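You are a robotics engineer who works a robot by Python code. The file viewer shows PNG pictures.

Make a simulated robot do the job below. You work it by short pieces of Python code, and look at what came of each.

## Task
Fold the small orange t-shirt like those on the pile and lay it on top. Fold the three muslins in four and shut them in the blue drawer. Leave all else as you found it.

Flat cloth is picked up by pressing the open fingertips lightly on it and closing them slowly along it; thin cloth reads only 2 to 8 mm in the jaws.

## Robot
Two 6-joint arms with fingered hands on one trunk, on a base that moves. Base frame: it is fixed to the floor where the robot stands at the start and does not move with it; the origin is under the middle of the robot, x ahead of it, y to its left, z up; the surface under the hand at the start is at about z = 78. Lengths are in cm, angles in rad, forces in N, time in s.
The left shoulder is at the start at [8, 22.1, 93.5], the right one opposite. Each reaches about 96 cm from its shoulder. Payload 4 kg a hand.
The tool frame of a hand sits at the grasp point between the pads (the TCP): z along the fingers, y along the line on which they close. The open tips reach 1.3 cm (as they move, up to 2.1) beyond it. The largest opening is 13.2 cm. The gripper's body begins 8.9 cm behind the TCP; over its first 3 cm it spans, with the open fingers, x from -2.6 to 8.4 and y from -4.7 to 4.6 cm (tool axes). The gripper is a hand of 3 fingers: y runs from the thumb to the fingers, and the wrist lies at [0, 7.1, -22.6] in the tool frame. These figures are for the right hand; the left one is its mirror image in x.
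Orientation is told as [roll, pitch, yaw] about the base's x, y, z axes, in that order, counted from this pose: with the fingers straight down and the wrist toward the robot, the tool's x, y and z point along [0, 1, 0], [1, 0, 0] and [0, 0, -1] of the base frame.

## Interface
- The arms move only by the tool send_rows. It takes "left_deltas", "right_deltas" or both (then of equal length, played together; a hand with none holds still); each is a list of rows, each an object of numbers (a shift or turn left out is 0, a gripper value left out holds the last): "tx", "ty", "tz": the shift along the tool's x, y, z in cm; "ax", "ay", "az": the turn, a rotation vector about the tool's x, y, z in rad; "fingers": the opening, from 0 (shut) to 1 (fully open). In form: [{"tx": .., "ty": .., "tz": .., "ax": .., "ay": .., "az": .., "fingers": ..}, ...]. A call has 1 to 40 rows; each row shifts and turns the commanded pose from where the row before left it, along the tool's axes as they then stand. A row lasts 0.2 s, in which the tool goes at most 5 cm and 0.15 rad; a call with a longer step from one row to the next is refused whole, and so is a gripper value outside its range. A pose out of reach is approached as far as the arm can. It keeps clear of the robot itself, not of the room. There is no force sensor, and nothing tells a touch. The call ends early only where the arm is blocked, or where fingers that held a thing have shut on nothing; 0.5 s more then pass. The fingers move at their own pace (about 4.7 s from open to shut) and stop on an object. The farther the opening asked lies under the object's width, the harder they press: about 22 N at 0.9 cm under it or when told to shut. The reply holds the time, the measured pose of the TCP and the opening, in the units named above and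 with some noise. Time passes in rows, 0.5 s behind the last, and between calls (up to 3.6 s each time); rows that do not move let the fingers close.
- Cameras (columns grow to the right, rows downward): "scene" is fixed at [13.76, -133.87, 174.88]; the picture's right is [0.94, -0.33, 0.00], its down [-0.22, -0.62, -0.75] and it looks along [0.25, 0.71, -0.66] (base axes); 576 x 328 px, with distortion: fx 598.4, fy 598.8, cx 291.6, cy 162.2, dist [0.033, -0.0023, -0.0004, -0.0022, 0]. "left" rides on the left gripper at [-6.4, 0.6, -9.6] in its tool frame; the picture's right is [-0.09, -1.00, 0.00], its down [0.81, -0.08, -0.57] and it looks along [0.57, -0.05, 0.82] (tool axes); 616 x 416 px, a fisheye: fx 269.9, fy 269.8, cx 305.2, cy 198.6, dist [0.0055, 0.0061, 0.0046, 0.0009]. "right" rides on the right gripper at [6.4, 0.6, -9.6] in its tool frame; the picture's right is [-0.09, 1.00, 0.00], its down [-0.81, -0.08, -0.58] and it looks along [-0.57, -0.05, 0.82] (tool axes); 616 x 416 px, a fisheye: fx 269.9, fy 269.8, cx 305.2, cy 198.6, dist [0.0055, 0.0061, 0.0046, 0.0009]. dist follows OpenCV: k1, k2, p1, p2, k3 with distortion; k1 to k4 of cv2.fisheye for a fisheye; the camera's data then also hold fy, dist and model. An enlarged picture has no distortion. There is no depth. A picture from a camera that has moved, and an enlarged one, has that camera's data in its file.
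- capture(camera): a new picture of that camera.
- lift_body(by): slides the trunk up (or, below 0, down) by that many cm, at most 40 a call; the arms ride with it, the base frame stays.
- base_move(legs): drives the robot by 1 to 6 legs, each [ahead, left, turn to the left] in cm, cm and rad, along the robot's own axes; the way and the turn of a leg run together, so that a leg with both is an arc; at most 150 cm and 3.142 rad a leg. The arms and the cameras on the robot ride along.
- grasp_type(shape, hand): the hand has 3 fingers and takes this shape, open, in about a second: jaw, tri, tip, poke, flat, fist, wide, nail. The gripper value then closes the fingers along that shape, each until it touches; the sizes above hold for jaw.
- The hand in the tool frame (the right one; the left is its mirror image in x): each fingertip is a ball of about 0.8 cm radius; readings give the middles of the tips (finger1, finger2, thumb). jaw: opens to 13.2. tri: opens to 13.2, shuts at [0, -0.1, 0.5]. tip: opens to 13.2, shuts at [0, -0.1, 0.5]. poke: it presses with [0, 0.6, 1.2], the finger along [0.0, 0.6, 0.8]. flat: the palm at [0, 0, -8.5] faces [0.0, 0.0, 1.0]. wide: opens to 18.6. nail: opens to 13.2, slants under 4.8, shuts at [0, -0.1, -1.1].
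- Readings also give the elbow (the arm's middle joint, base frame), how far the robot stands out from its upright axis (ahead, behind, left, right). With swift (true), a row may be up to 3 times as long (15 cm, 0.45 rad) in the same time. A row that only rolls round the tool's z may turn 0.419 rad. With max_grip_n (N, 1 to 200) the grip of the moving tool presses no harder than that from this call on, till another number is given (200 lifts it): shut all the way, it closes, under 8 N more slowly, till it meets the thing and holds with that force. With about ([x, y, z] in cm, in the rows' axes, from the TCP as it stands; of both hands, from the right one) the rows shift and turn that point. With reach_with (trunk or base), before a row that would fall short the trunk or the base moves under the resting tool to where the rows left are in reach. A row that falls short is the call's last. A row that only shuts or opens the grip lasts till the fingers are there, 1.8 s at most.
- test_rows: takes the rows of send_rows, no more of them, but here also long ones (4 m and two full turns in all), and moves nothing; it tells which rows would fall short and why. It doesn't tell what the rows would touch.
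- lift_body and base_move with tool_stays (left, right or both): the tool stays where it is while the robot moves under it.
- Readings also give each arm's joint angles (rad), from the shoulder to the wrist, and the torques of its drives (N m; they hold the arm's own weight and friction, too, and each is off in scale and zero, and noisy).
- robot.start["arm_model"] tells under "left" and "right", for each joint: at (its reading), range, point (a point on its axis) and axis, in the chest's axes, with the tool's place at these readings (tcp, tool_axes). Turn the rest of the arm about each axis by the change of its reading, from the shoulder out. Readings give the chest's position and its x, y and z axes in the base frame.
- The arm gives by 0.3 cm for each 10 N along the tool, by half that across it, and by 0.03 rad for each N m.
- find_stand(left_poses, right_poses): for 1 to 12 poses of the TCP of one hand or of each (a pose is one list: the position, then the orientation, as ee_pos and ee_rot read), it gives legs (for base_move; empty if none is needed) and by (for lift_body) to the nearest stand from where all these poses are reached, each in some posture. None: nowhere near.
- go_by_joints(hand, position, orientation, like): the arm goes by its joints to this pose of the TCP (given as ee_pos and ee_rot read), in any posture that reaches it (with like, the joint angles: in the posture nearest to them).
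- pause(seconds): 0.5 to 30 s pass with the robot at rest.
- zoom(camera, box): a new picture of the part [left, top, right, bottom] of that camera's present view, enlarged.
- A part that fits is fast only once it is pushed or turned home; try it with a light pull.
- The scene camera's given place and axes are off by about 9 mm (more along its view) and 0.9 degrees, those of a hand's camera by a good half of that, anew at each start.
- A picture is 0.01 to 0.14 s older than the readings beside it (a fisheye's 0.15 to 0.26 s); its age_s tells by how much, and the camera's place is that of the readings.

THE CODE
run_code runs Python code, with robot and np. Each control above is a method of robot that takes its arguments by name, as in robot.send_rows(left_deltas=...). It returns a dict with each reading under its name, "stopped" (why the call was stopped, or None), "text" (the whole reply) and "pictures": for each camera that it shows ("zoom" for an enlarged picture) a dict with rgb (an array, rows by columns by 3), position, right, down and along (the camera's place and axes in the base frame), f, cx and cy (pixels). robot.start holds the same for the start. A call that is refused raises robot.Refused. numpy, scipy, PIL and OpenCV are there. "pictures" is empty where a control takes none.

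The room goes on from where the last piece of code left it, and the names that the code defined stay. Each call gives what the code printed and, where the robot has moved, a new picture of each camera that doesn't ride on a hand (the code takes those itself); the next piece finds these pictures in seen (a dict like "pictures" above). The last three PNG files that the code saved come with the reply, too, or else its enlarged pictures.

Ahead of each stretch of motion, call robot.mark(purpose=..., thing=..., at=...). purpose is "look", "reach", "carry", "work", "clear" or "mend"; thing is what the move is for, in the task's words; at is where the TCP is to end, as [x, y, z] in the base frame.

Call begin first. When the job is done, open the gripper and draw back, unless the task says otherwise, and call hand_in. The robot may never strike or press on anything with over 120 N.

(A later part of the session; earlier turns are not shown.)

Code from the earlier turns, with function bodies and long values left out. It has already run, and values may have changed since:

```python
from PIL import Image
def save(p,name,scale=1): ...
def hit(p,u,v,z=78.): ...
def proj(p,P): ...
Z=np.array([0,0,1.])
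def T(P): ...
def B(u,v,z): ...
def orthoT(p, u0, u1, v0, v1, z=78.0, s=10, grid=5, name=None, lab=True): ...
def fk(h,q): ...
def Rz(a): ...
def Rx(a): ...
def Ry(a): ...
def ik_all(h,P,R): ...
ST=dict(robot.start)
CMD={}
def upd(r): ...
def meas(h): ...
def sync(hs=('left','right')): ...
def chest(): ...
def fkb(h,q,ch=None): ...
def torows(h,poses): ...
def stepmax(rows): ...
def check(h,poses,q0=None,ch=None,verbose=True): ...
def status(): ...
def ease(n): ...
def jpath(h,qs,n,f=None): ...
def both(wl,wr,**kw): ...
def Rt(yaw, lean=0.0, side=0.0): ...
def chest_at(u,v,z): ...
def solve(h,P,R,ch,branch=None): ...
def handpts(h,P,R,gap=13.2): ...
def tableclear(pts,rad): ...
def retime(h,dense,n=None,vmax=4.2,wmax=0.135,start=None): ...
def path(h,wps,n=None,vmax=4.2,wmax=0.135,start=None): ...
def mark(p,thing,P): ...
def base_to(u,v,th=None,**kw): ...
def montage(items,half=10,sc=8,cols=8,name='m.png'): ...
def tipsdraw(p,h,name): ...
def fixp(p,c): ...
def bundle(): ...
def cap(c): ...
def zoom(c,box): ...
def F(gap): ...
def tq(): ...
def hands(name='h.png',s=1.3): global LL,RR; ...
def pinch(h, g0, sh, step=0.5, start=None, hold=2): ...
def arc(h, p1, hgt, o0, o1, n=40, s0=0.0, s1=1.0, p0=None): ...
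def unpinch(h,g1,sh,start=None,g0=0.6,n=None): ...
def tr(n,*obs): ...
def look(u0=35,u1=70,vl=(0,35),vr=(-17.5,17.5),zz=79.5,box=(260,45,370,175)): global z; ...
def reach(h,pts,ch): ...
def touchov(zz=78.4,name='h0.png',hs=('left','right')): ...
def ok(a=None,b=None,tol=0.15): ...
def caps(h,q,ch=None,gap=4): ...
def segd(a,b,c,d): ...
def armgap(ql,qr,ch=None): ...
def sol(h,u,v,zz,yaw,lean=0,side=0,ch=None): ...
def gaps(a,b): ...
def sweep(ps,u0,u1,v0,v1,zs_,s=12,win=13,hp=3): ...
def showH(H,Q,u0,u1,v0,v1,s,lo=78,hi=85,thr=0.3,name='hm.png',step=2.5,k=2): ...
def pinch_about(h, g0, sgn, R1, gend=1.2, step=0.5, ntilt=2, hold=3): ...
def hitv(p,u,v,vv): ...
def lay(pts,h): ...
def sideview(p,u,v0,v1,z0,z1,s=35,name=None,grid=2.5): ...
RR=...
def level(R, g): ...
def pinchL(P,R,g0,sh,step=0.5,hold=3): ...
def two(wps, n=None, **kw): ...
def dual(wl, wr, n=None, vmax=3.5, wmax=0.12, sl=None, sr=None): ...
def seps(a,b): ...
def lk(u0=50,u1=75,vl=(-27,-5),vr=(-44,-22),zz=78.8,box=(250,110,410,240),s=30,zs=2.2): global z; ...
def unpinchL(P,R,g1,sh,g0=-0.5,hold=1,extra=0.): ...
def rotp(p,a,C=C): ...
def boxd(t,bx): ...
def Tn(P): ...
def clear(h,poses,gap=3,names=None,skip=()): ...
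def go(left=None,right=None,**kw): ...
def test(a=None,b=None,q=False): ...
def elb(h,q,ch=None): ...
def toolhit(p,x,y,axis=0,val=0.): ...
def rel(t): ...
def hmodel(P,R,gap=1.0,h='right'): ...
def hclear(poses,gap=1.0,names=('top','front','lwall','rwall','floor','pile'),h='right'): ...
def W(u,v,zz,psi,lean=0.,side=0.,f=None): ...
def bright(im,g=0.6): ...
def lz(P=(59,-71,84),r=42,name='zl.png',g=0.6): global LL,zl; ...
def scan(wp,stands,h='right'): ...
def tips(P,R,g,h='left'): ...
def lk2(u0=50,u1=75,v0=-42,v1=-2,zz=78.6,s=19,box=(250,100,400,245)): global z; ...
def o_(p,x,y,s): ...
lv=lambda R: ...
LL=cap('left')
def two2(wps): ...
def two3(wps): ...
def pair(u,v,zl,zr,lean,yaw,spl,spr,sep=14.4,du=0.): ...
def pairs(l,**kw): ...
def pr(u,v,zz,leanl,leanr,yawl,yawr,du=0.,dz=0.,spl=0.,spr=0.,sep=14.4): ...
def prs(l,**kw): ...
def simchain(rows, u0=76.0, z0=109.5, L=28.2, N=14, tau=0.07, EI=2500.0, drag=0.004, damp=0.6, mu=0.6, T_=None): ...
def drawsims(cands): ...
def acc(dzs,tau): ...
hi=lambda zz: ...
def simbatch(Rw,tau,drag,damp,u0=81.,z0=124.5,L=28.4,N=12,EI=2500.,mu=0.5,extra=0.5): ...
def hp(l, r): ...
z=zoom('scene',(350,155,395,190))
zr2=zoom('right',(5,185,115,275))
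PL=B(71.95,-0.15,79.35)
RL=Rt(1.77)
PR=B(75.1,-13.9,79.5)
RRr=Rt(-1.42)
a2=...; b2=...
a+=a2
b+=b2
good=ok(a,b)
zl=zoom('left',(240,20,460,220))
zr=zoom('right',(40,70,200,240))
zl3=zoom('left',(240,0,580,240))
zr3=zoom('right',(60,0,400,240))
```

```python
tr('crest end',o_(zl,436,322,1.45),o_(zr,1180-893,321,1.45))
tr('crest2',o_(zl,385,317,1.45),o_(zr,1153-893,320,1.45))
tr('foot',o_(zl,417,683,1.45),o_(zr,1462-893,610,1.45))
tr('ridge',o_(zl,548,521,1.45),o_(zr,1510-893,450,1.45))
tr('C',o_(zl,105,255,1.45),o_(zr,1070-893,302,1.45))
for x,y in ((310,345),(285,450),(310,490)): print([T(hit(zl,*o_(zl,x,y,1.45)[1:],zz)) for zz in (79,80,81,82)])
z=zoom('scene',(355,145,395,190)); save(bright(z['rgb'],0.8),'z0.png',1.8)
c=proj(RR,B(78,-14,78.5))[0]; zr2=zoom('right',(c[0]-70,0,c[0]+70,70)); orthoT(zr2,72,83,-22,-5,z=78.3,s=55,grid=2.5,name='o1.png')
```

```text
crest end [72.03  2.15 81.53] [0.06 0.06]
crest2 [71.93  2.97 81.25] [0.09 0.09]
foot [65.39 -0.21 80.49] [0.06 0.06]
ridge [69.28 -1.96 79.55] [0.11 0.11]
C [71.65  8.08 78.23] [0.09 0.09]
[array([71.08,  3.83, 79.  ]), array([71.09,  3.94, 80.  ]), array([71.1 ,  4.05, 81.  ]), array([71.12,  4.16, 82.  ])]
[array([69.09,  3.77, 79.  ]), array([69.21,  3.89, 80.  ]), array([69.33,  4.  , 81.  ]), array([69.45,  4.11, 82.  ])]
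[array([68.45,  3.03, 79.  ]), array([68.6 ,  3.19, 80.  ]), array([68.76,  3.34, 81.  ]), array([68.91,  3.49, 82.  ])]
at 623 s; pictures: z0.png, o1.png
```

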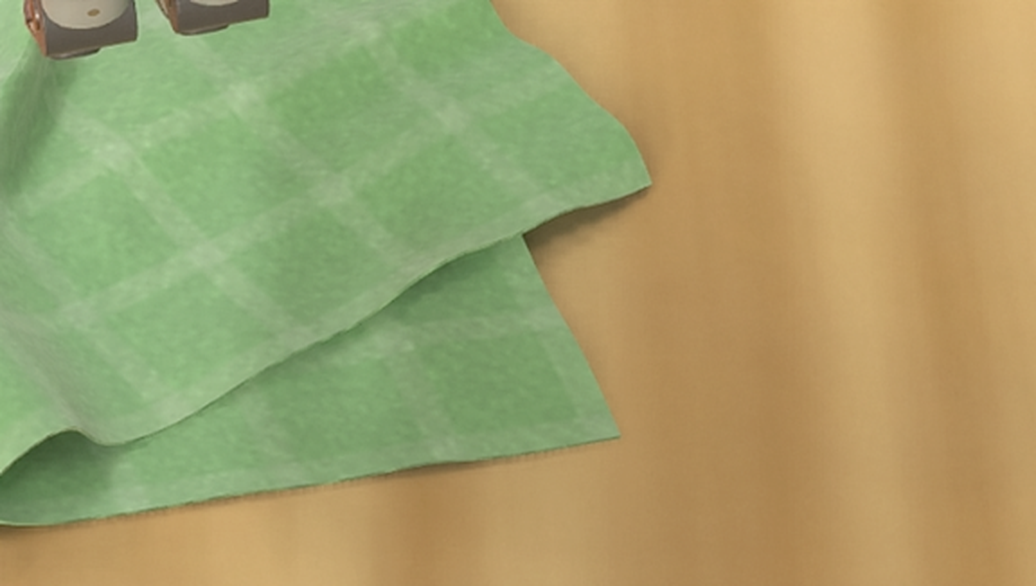

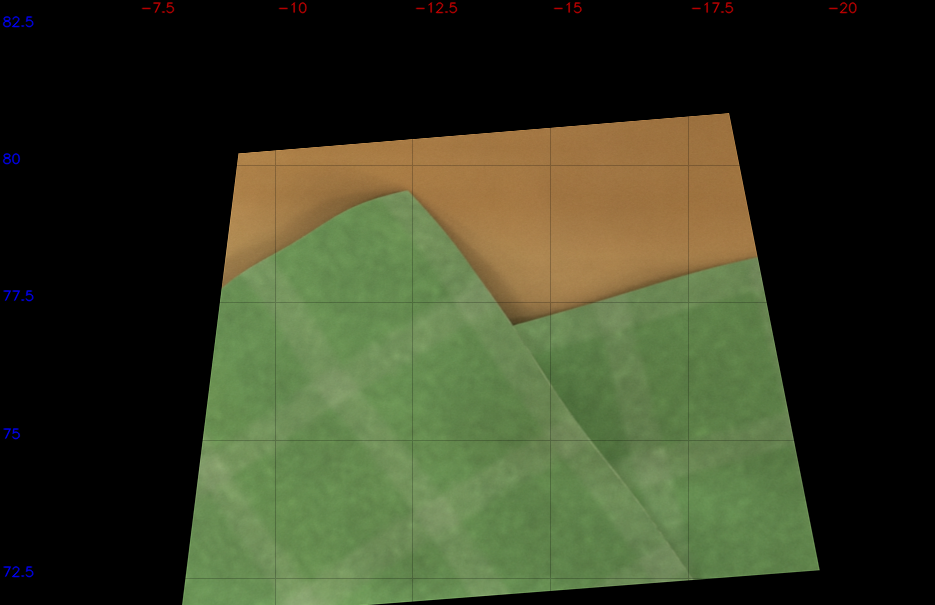

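```python
Rd=Rz(0.22)@Rt(-1.57,0.3); ft=np.array(ST['right_fingertips']); print(ft)
tipi=ft[np.argmin(ft[:2,0])]
def at(u,v,zz,R=None): R=Rd if R is None else R; return (B(u,v,zz)-R@tipi,R,F(1.8))
b=path('right',[at(76,-13,84.5),at(78.5,-12.1,80.6),at(78.5,-12.1,78.7)],vmax=3.0)
b+=[b[-1]]; b+=path('right',[at(78.7,-15.3,78.7),at(78.95,-18.6,78.7)],vmax=1.2,start=b[-1][:2])
print(len(b),ok(None,b),gaps([CMD['left']]*len(b),b),test(None,b))
if ok(None,b) and test(None,b):
    mark('mend','green muslin',b[-1][0]); go(None,b); status()
    lk2(54,84,-27,11,78.7,19,(290,95,410,200))
    zl=zoom('left',(240,20,460,220)); save(bright(zl['rgb'],0.7),'z0.png',1.45)
```

```text
[[ 1.22  1.56  0.48]
 [-1.17  1.62  0.49]
 [-0.04 -1.8   0.42]]
right maxerr 0.01 margins [1.57 1.41 0.94 2.12 0.38 1.28] dq 0.15 elbow zmin 105.3 qend [-0.18  0.44  0.    1.04  0.74 -1.3   1.28]
17 True (6.5, 7, 7) True
right maxerr 0.01 margins [1.57 1.41 0.94 2.12 0.38 1.28] dq 0.15 elbow zmin 105.3 qend [-0.18  0.44  0.    1.04  0.74 -1.3   1.28]
left T [66.    4.1  87.48] err [ 0.    0.1  -0.02] rot err 0.002 gap 1.75 q [ 0.04  0.06  0.    1.81  0.69 -1.64  1.81]
right T [ 79.59 -16.67  79.69] err [0.04 0.13 0.18] rot err 0.002 gap 1.87 q [-0.18  0.43  0.    1.05  0.74 -1.3   1.29]
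t 626.7 chest [ 14.73 -12.68 140.53] stopped None
at 627 s; pictures: scene, h0.png, o1.png, z0.png
```

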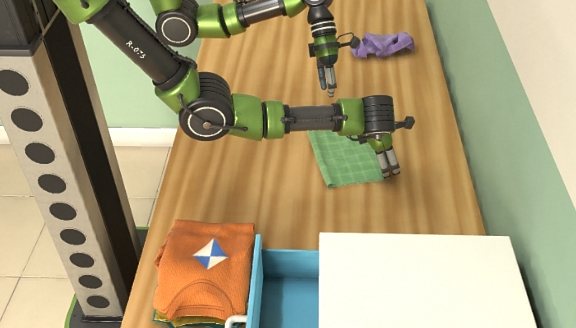

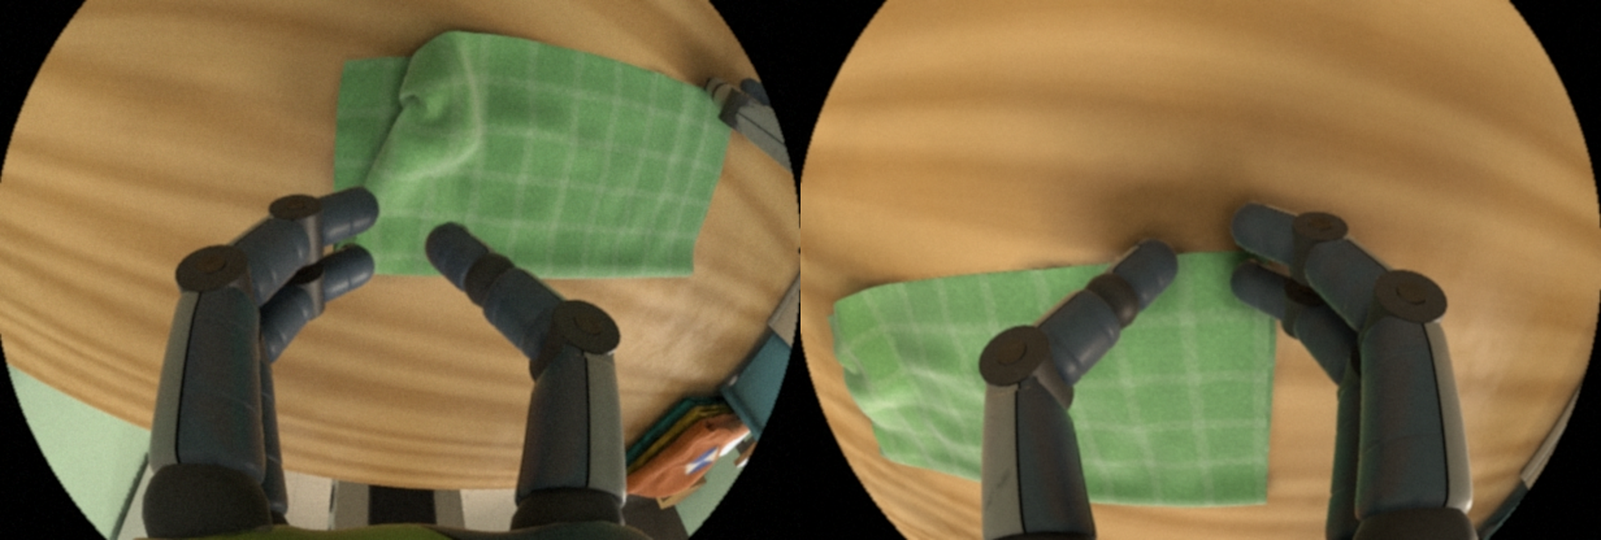

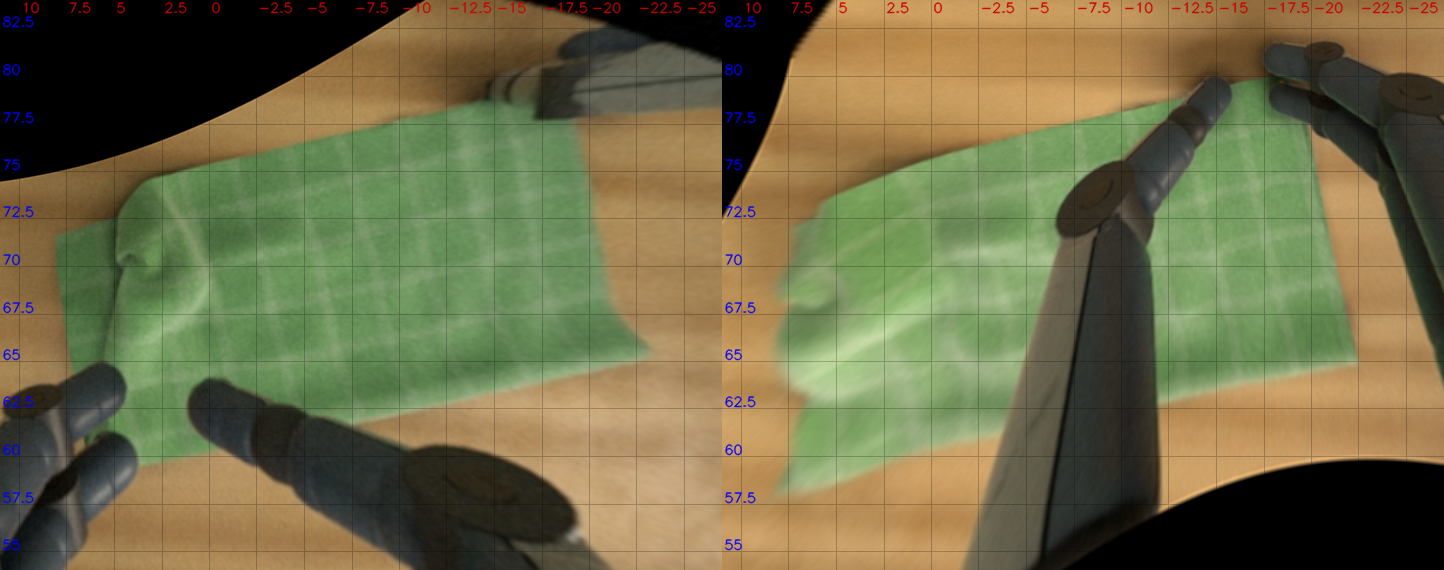

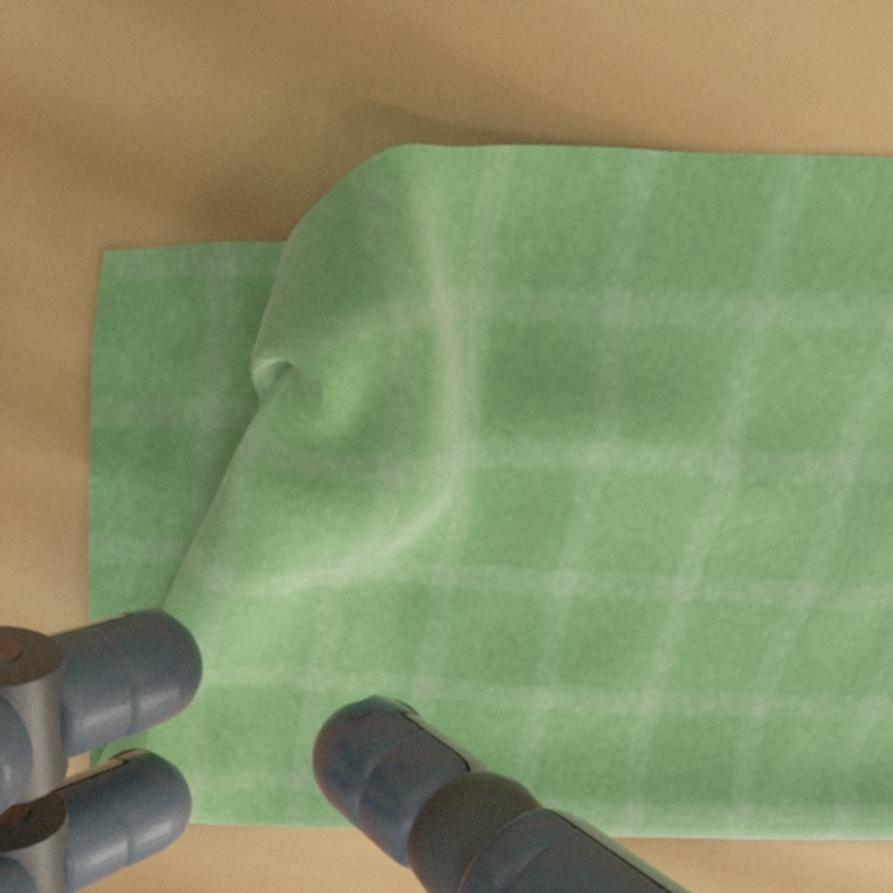

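```python
b=path('right',[at(79.1,-20.3,78.72),at(78.9,-22.3,78.72)],vmax=1.0)
print(len(b),ok(None,b),test(None,b)); go(None,b); status()
lk2(54,84,-27,11,78.7,19,(290,95,410,200))
zl=zoom('left',(240,20,460,220)); save(bright(zl['rgb'],0.7),'z0.png',1.45)
```

```text
right maxerr 0.01 margins [1.69 1.57 1.   2.11 0.66 1.73] dq 0.02 elbow zmin 107.8 qend [-0.11  0.42  0.    1.07  0.75 -1.35  1.23]
5 True True
left T [66.02  4.07 87.48] err [ 0.02  0.07 -0.02] rot err 0.002 gap 1.75 q [ 0.04  0.06  0.    1.81  0.69 -1.64  1.81]
right T [ 79.59 -20.39  79.75] err [0.09 0.11 0.22] rot err 0.002 gap 1.92 q [-0.12  0.41  0.    1.09  0.74 -1.36  1.24]
t 628.1 chest [ 14.74 -12.72 140.53] stopped None
at 628 s; pictures: scene, h0.png, o1.png, z0.png
```

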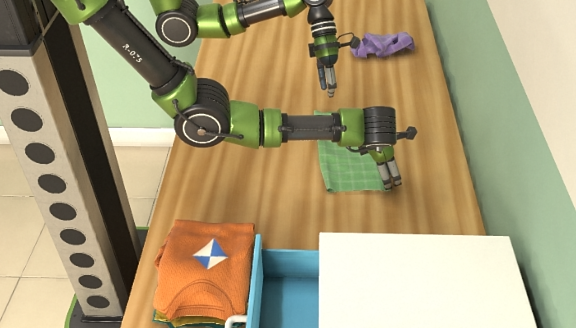

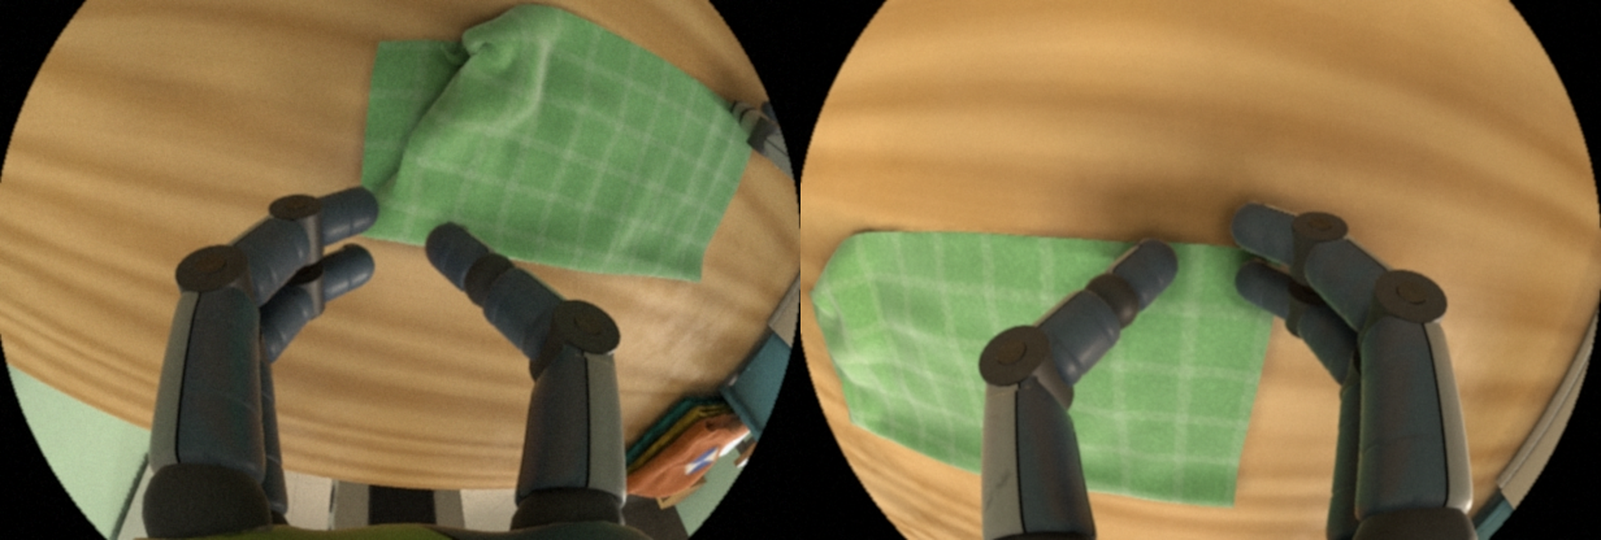

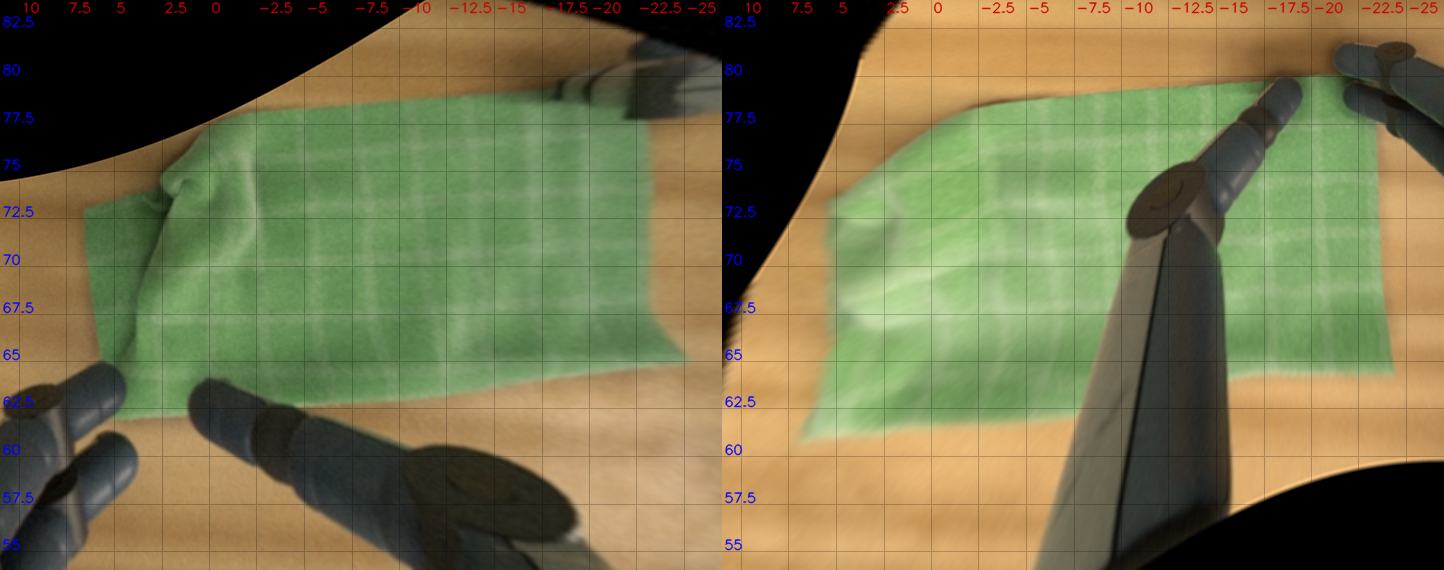

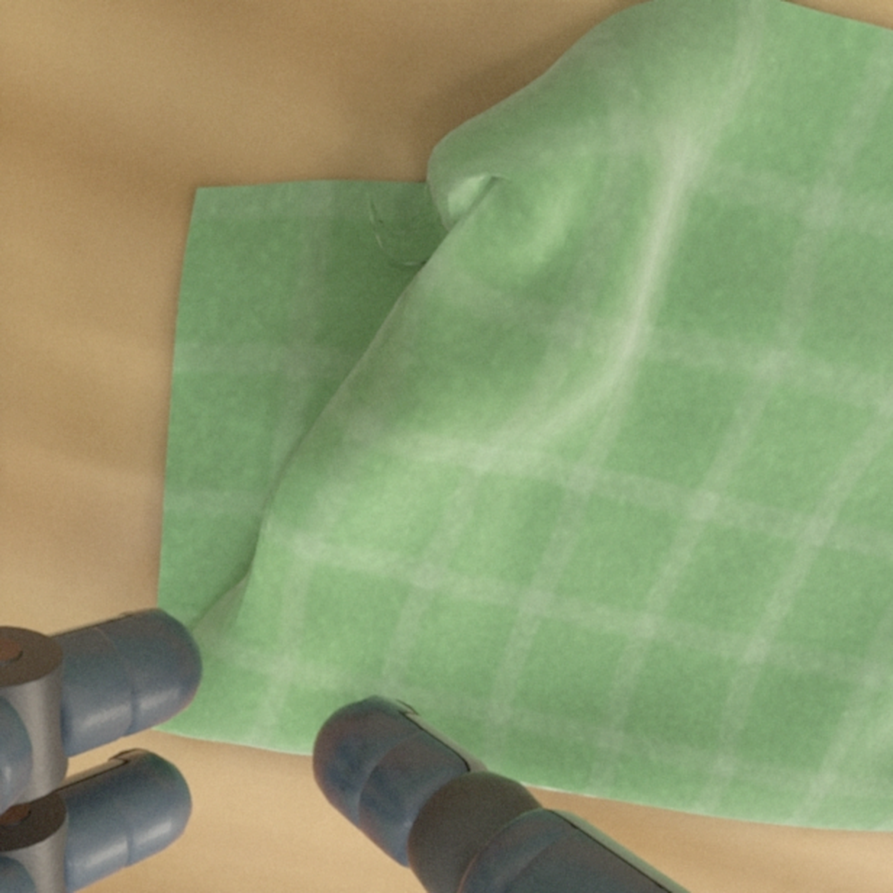

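```python
P0,R0r=CMD['right']
a,b=dual([(B(69,3,87),Rt(1.68,0.08),F(5)),(B(76.5,0.3,85),Rt(1.5,0.05),F(5))],[(P0+Z*2.5,R0r,F(1.8)),(B(76,-19,87),Rt(-1.45,0.2),F(1.8))],vmax=2.2)
good=ok(a,b); print(len(a),good,gaps(a,b),test(a,b))
if good and test(a,b):
    mark('mend','green muslin',a[-1][0]); go(a,b); status()
    lk2(56,86,-27,11,78.7,19,(290,95,410,200))
    c=proj(LL,B(75,1,79.5))[0]; zl=zoom('left',(c[0]-95,c[1]-95,c[0]+95,c[1]+95)); c=proj(RR,B(74,1,79.5))[0]; zr=zoom('right',(max(c[0]-60,0),c[1]-60,c[0]+60,c[1]+60))
    save(bright(np.hstack([zl['rgb'],zr['rgb']]),0.7),'z0.png',1.45)
```

```text
left maxerr 0.01 margins [1.83 1.24 0.79 2.16 0.35 1.2 ] dq 0.11 elbow zmin 103.5 qend [-0.04  0.43  0.    1.24  0.7  -1.63  1.58]
right maxerr 0.00 margins [1.69 1.5  1.05 2.12 0.47 1.4 ] dq 0.09 elbow zmin 106.6 qend [-0.17  0.35  0.    1.41  0.66 -1.53  1.6 ]
7 True (7.2, 7, 7) True
left T [76.52  0.31 84.93] err [ 0.02  0.01 -0.07] rot err 0.006 gap 5.0 q [-0.04  0.42  0.    1.25  0.7  -1.64  1.58]
right T [ 76.03 -19.04  86.97] err [ 0.03 -0.04 -0.03] rot err 0.004 gap 1.85 q [-0.18  0.34  0.    1.43  0.66 -1.53  1.61]
t 630.0 chest [ 14.86 -12.74 140.53] stopped None
at 630 s; pictures: scene, h0.png, o1.png, z0.png
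```

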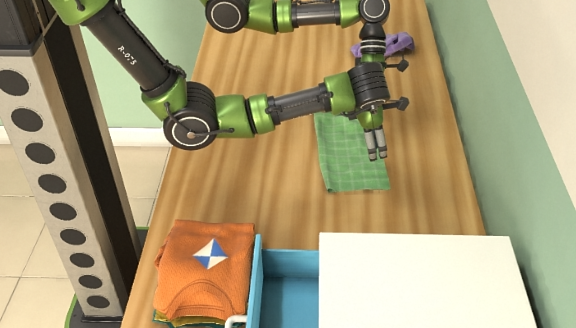

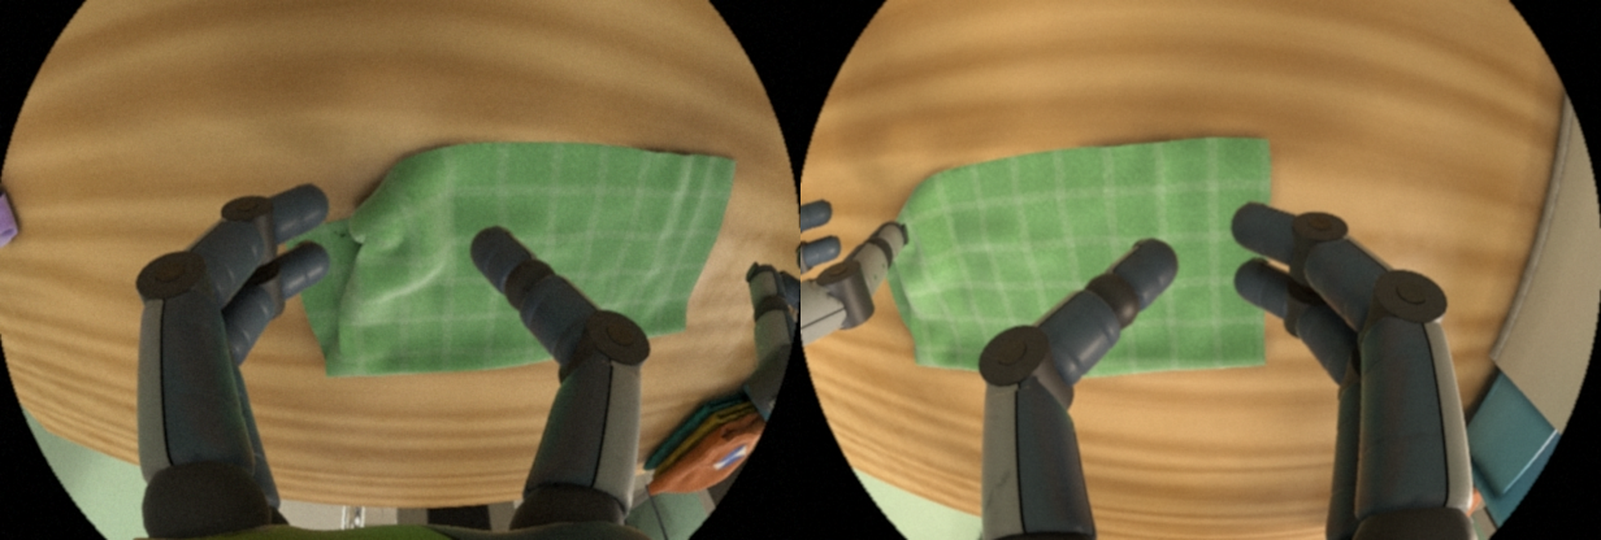

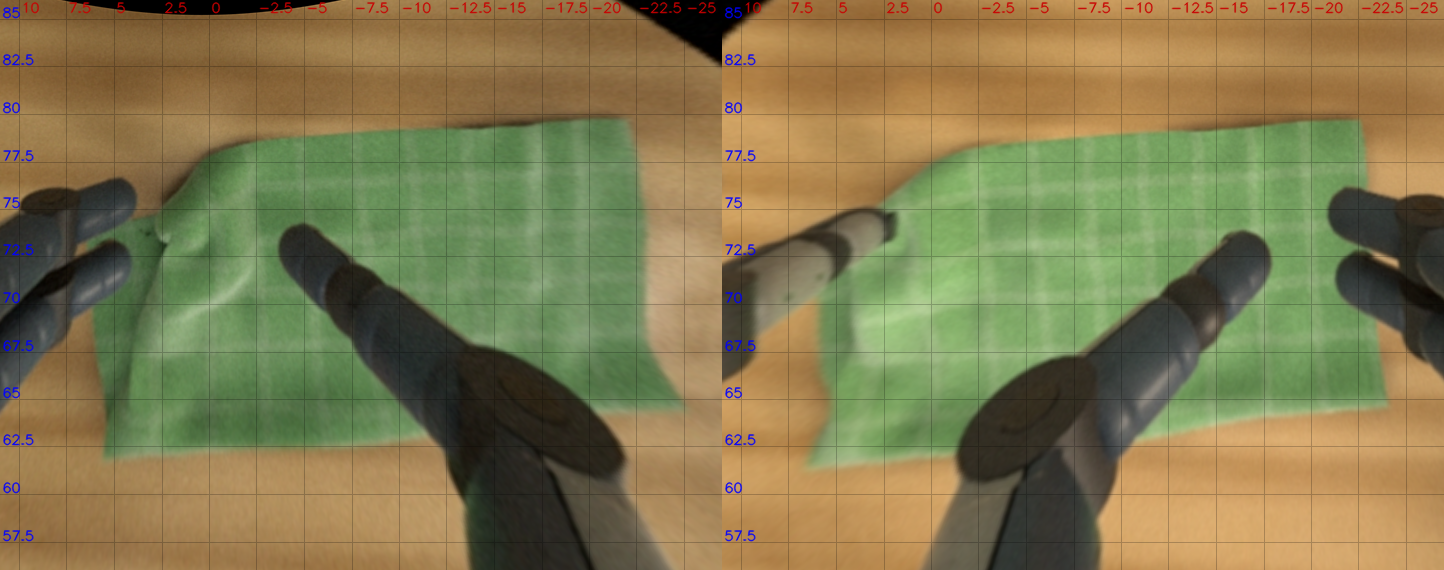

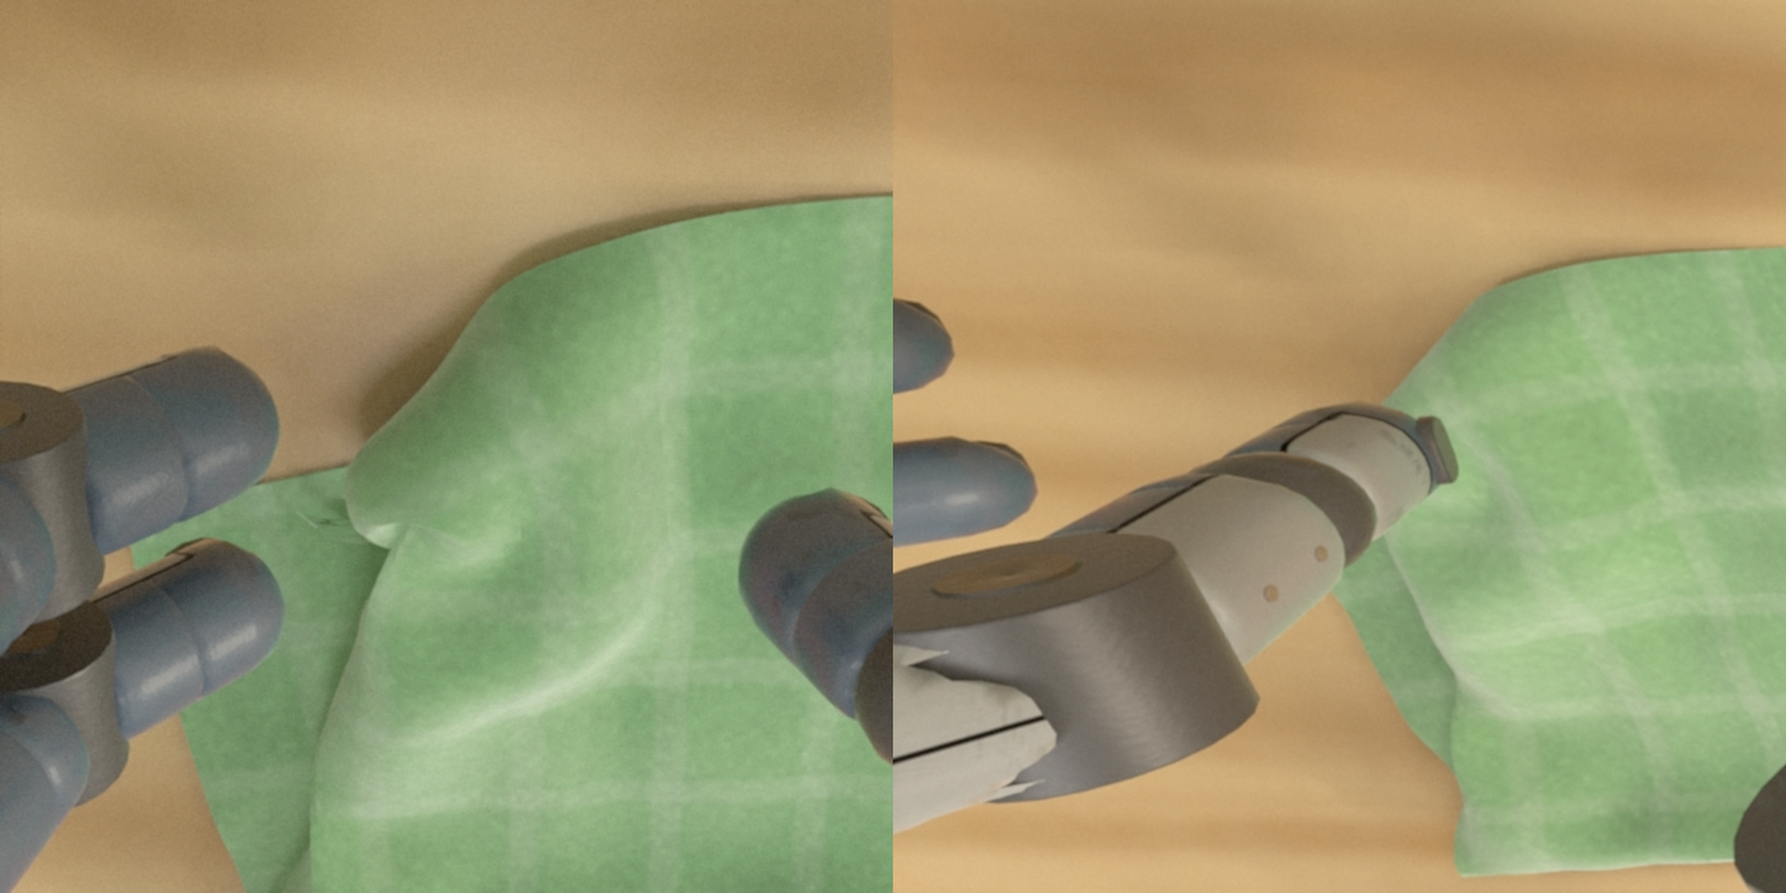

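```python
c=proj(LL,B(73.8,3,78.6))[0]; zl2=zoom('left',(c[0]-28,c[1]-28,c[0]+28,c[1]+28)); im=zl2['rgb'].astype(float); im=np.clip((im-im.mean((0,1)))*2.2+140,0,255).astype(np.uint8); save(im,'z0.png',1.6)
orthoT(zl,68,81,-5,9,z=78.5,s=70,grid=1,name='o1.png')
z=zoom('scene',(305,100,365,140)); save(bright(z['rgb'],0.8),'z1.png',1.8)
```

```text
at 630 s; pictures: z0.png, o1.png, z1.png
```

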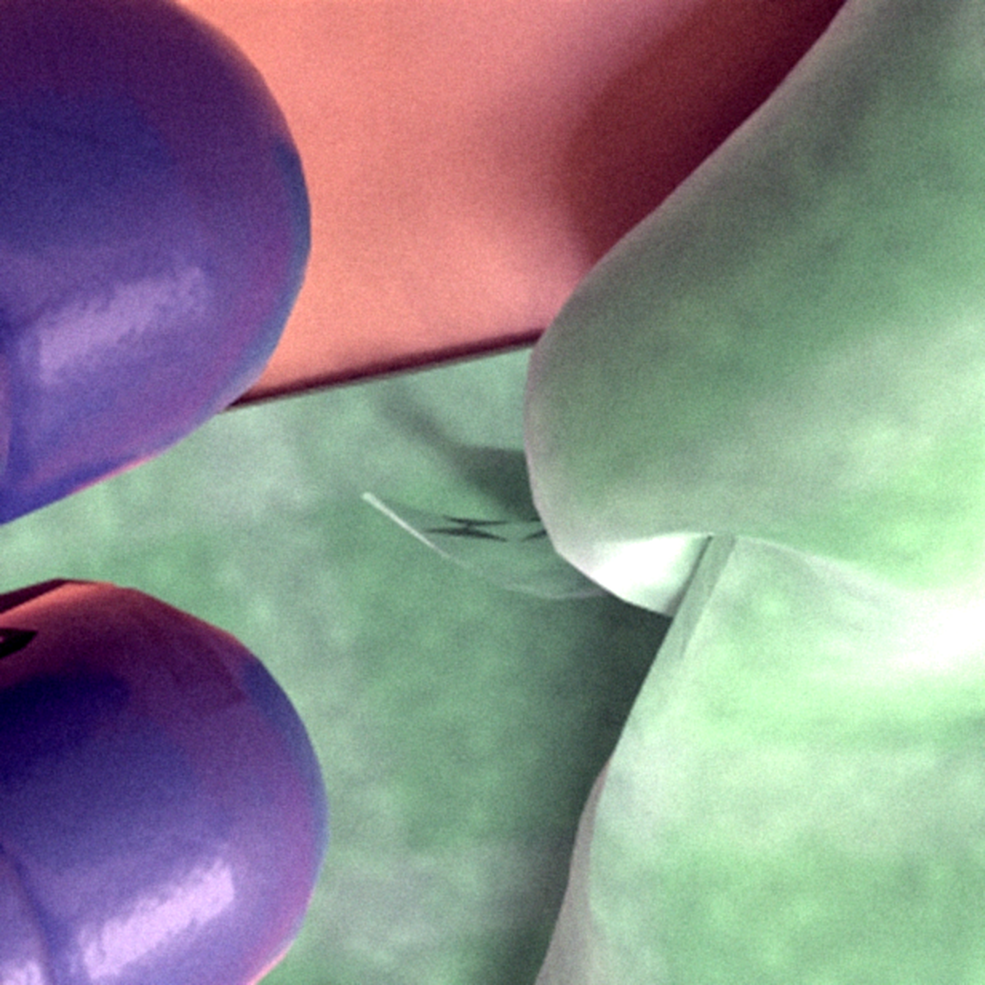

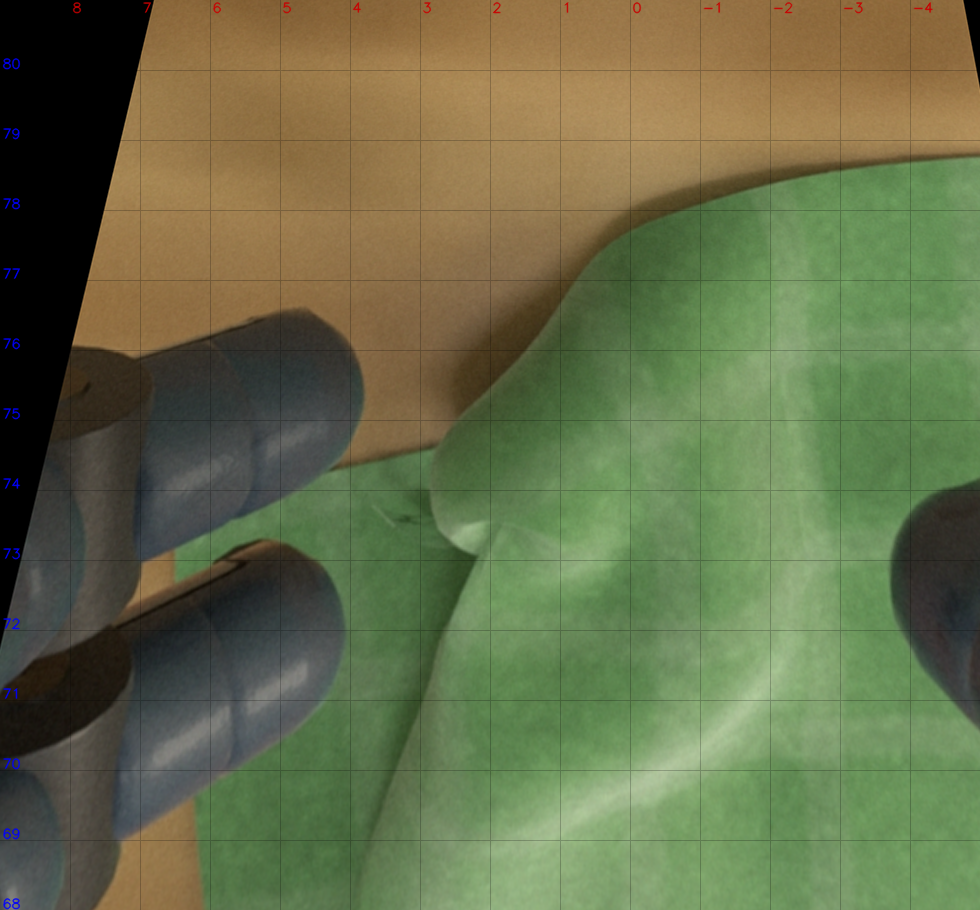

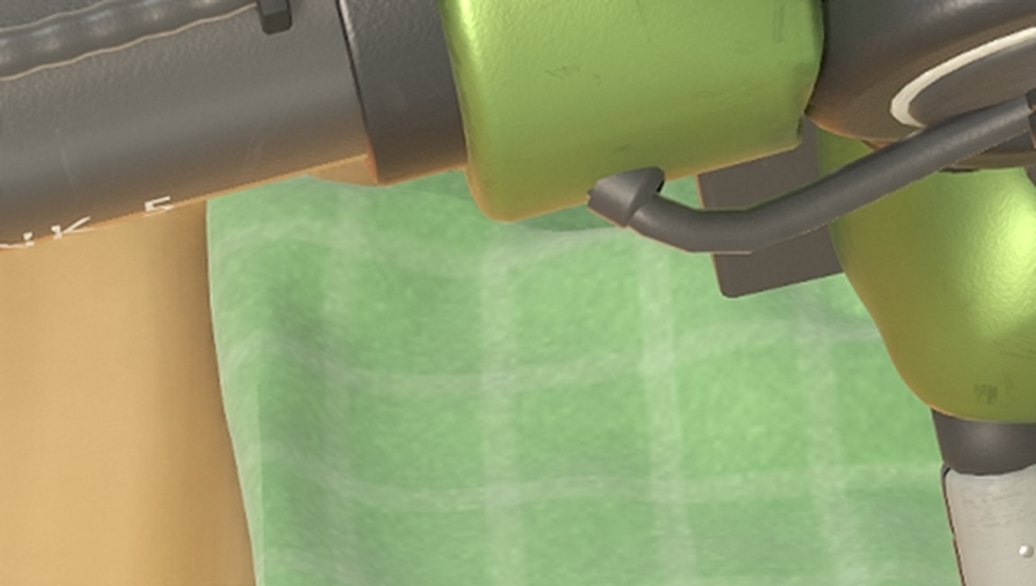

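```python
fl=np.array(ST['left_fingertips']); print(fl)
Rl=Rt(1.6)@Rx(0.0); 
def thumbpose(u,v,zz,R,tilt): 
    R2=R@Rx(tilt); return (B(u,v,zz)-R2@fl[2],R2,F(5))
for tl in (0.12,-0.12):
    p=thumbpose(73.75,3.1,78.85,Rl,tl); print(tl,[T(p[0]+p[1]@t) for t in fl])
```

```text
[[-1.17  3.3   0.48]
 [ 1.11  3.3   0.44]
 [ 0.02 -3.38  0.38]]
0.12 [array([74.75,  9.75, 77.95]), array([72.47,  9.69, 77.99]), array([73.75,  3.1 , 78.85])]
-0.12 [array([74.75,  9.78, 79.55]), array([72.47,  9.7 , 79.59]), array([73.75,  3.1 , 78.85])]
at 630 s; pictures: none, as the robot has not moved
```

```python
tp=lambda u,v,zz:thumbpose(u,v,zz,Rl,-0.16)
a,b=dual([tp(73.9,3.3,81.5),tp(73.75,3.1,78.85)],[(B(74.3,-12.5,82),level(Rt(-1.5),1.8),F(1.8)),(B(74,-11.5,79.3),level(Rt(-1.5),1.8),F(1.8))],vmax=2.2)
a+=[a[-1]]; b+=[b[-1]]
a2=path('left',[tp(74.6,5.2,78.85),tp(75.8,7.0,78.8)],vmax=1.0,start=a[-1][:2]); a+=a2; b+=[b[-1]]*len(a2)
good=ok(a,b); print(len(a),good,gaps(a,b),test(a,b))
if good and test(a,b):
    mark('mend','green muslin',a[-1][0]); go(a,b); status()
    lk2(56,86,-27,11,78.7,19,(290,95,410,200))
    c=proj(LL,B(75,4,79))[0]; zl=zoom('left',(c[0]-110,c[1]-110,c[0]+110,c[1]+110)); c=proj(RR,B(74,3,79.5))[0]; zr=zoom('right',(max(c[0]-60,0),c[1]-60,c[0]+60,c[1]+60))
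    save(bright(np.hstack([zl['rgb'],zr['rgb']]),0.7),'z0.png',1.45)
```

```text
left maxerr 0.02 margins [1.79 1.51 1.07 2.17 0.34 1.38] dq 0.04 elbow zmin 106.8 qend [ 0.08  0.43  0.    1.1   0.54 -1.57  1.51]
right maxerr 0.01 margins [1.55 1.5  0.95 2.2  0.48 1.26] dq 0.10 elbow zmin 106.6 qend [-0.32  0.49  0.    0.99  0.66 -1.34  1.7 ]
15 True (5.0, 7, 7) True
left T [75.81 10.1  79.99] err [ 0.09 -0.18  0.28] rot err 0.014 gap 5.0 q [ 0.08  0.43  0.    1.11  0.55 -1.58  1.5 ]
right T [ 74.04 -11.47  79.5 ] err [0.04 0.03 0.2 ] rot err 0.003 gap 1.82 q [-0.32  0.48  0.    1.    0.66 -1.35  1.71]
t 633.5 chest [ 14.68 -12.76 140.53] stopped None
at 634 s; pictures: scene, h0.png, o1.png, z0.png
```

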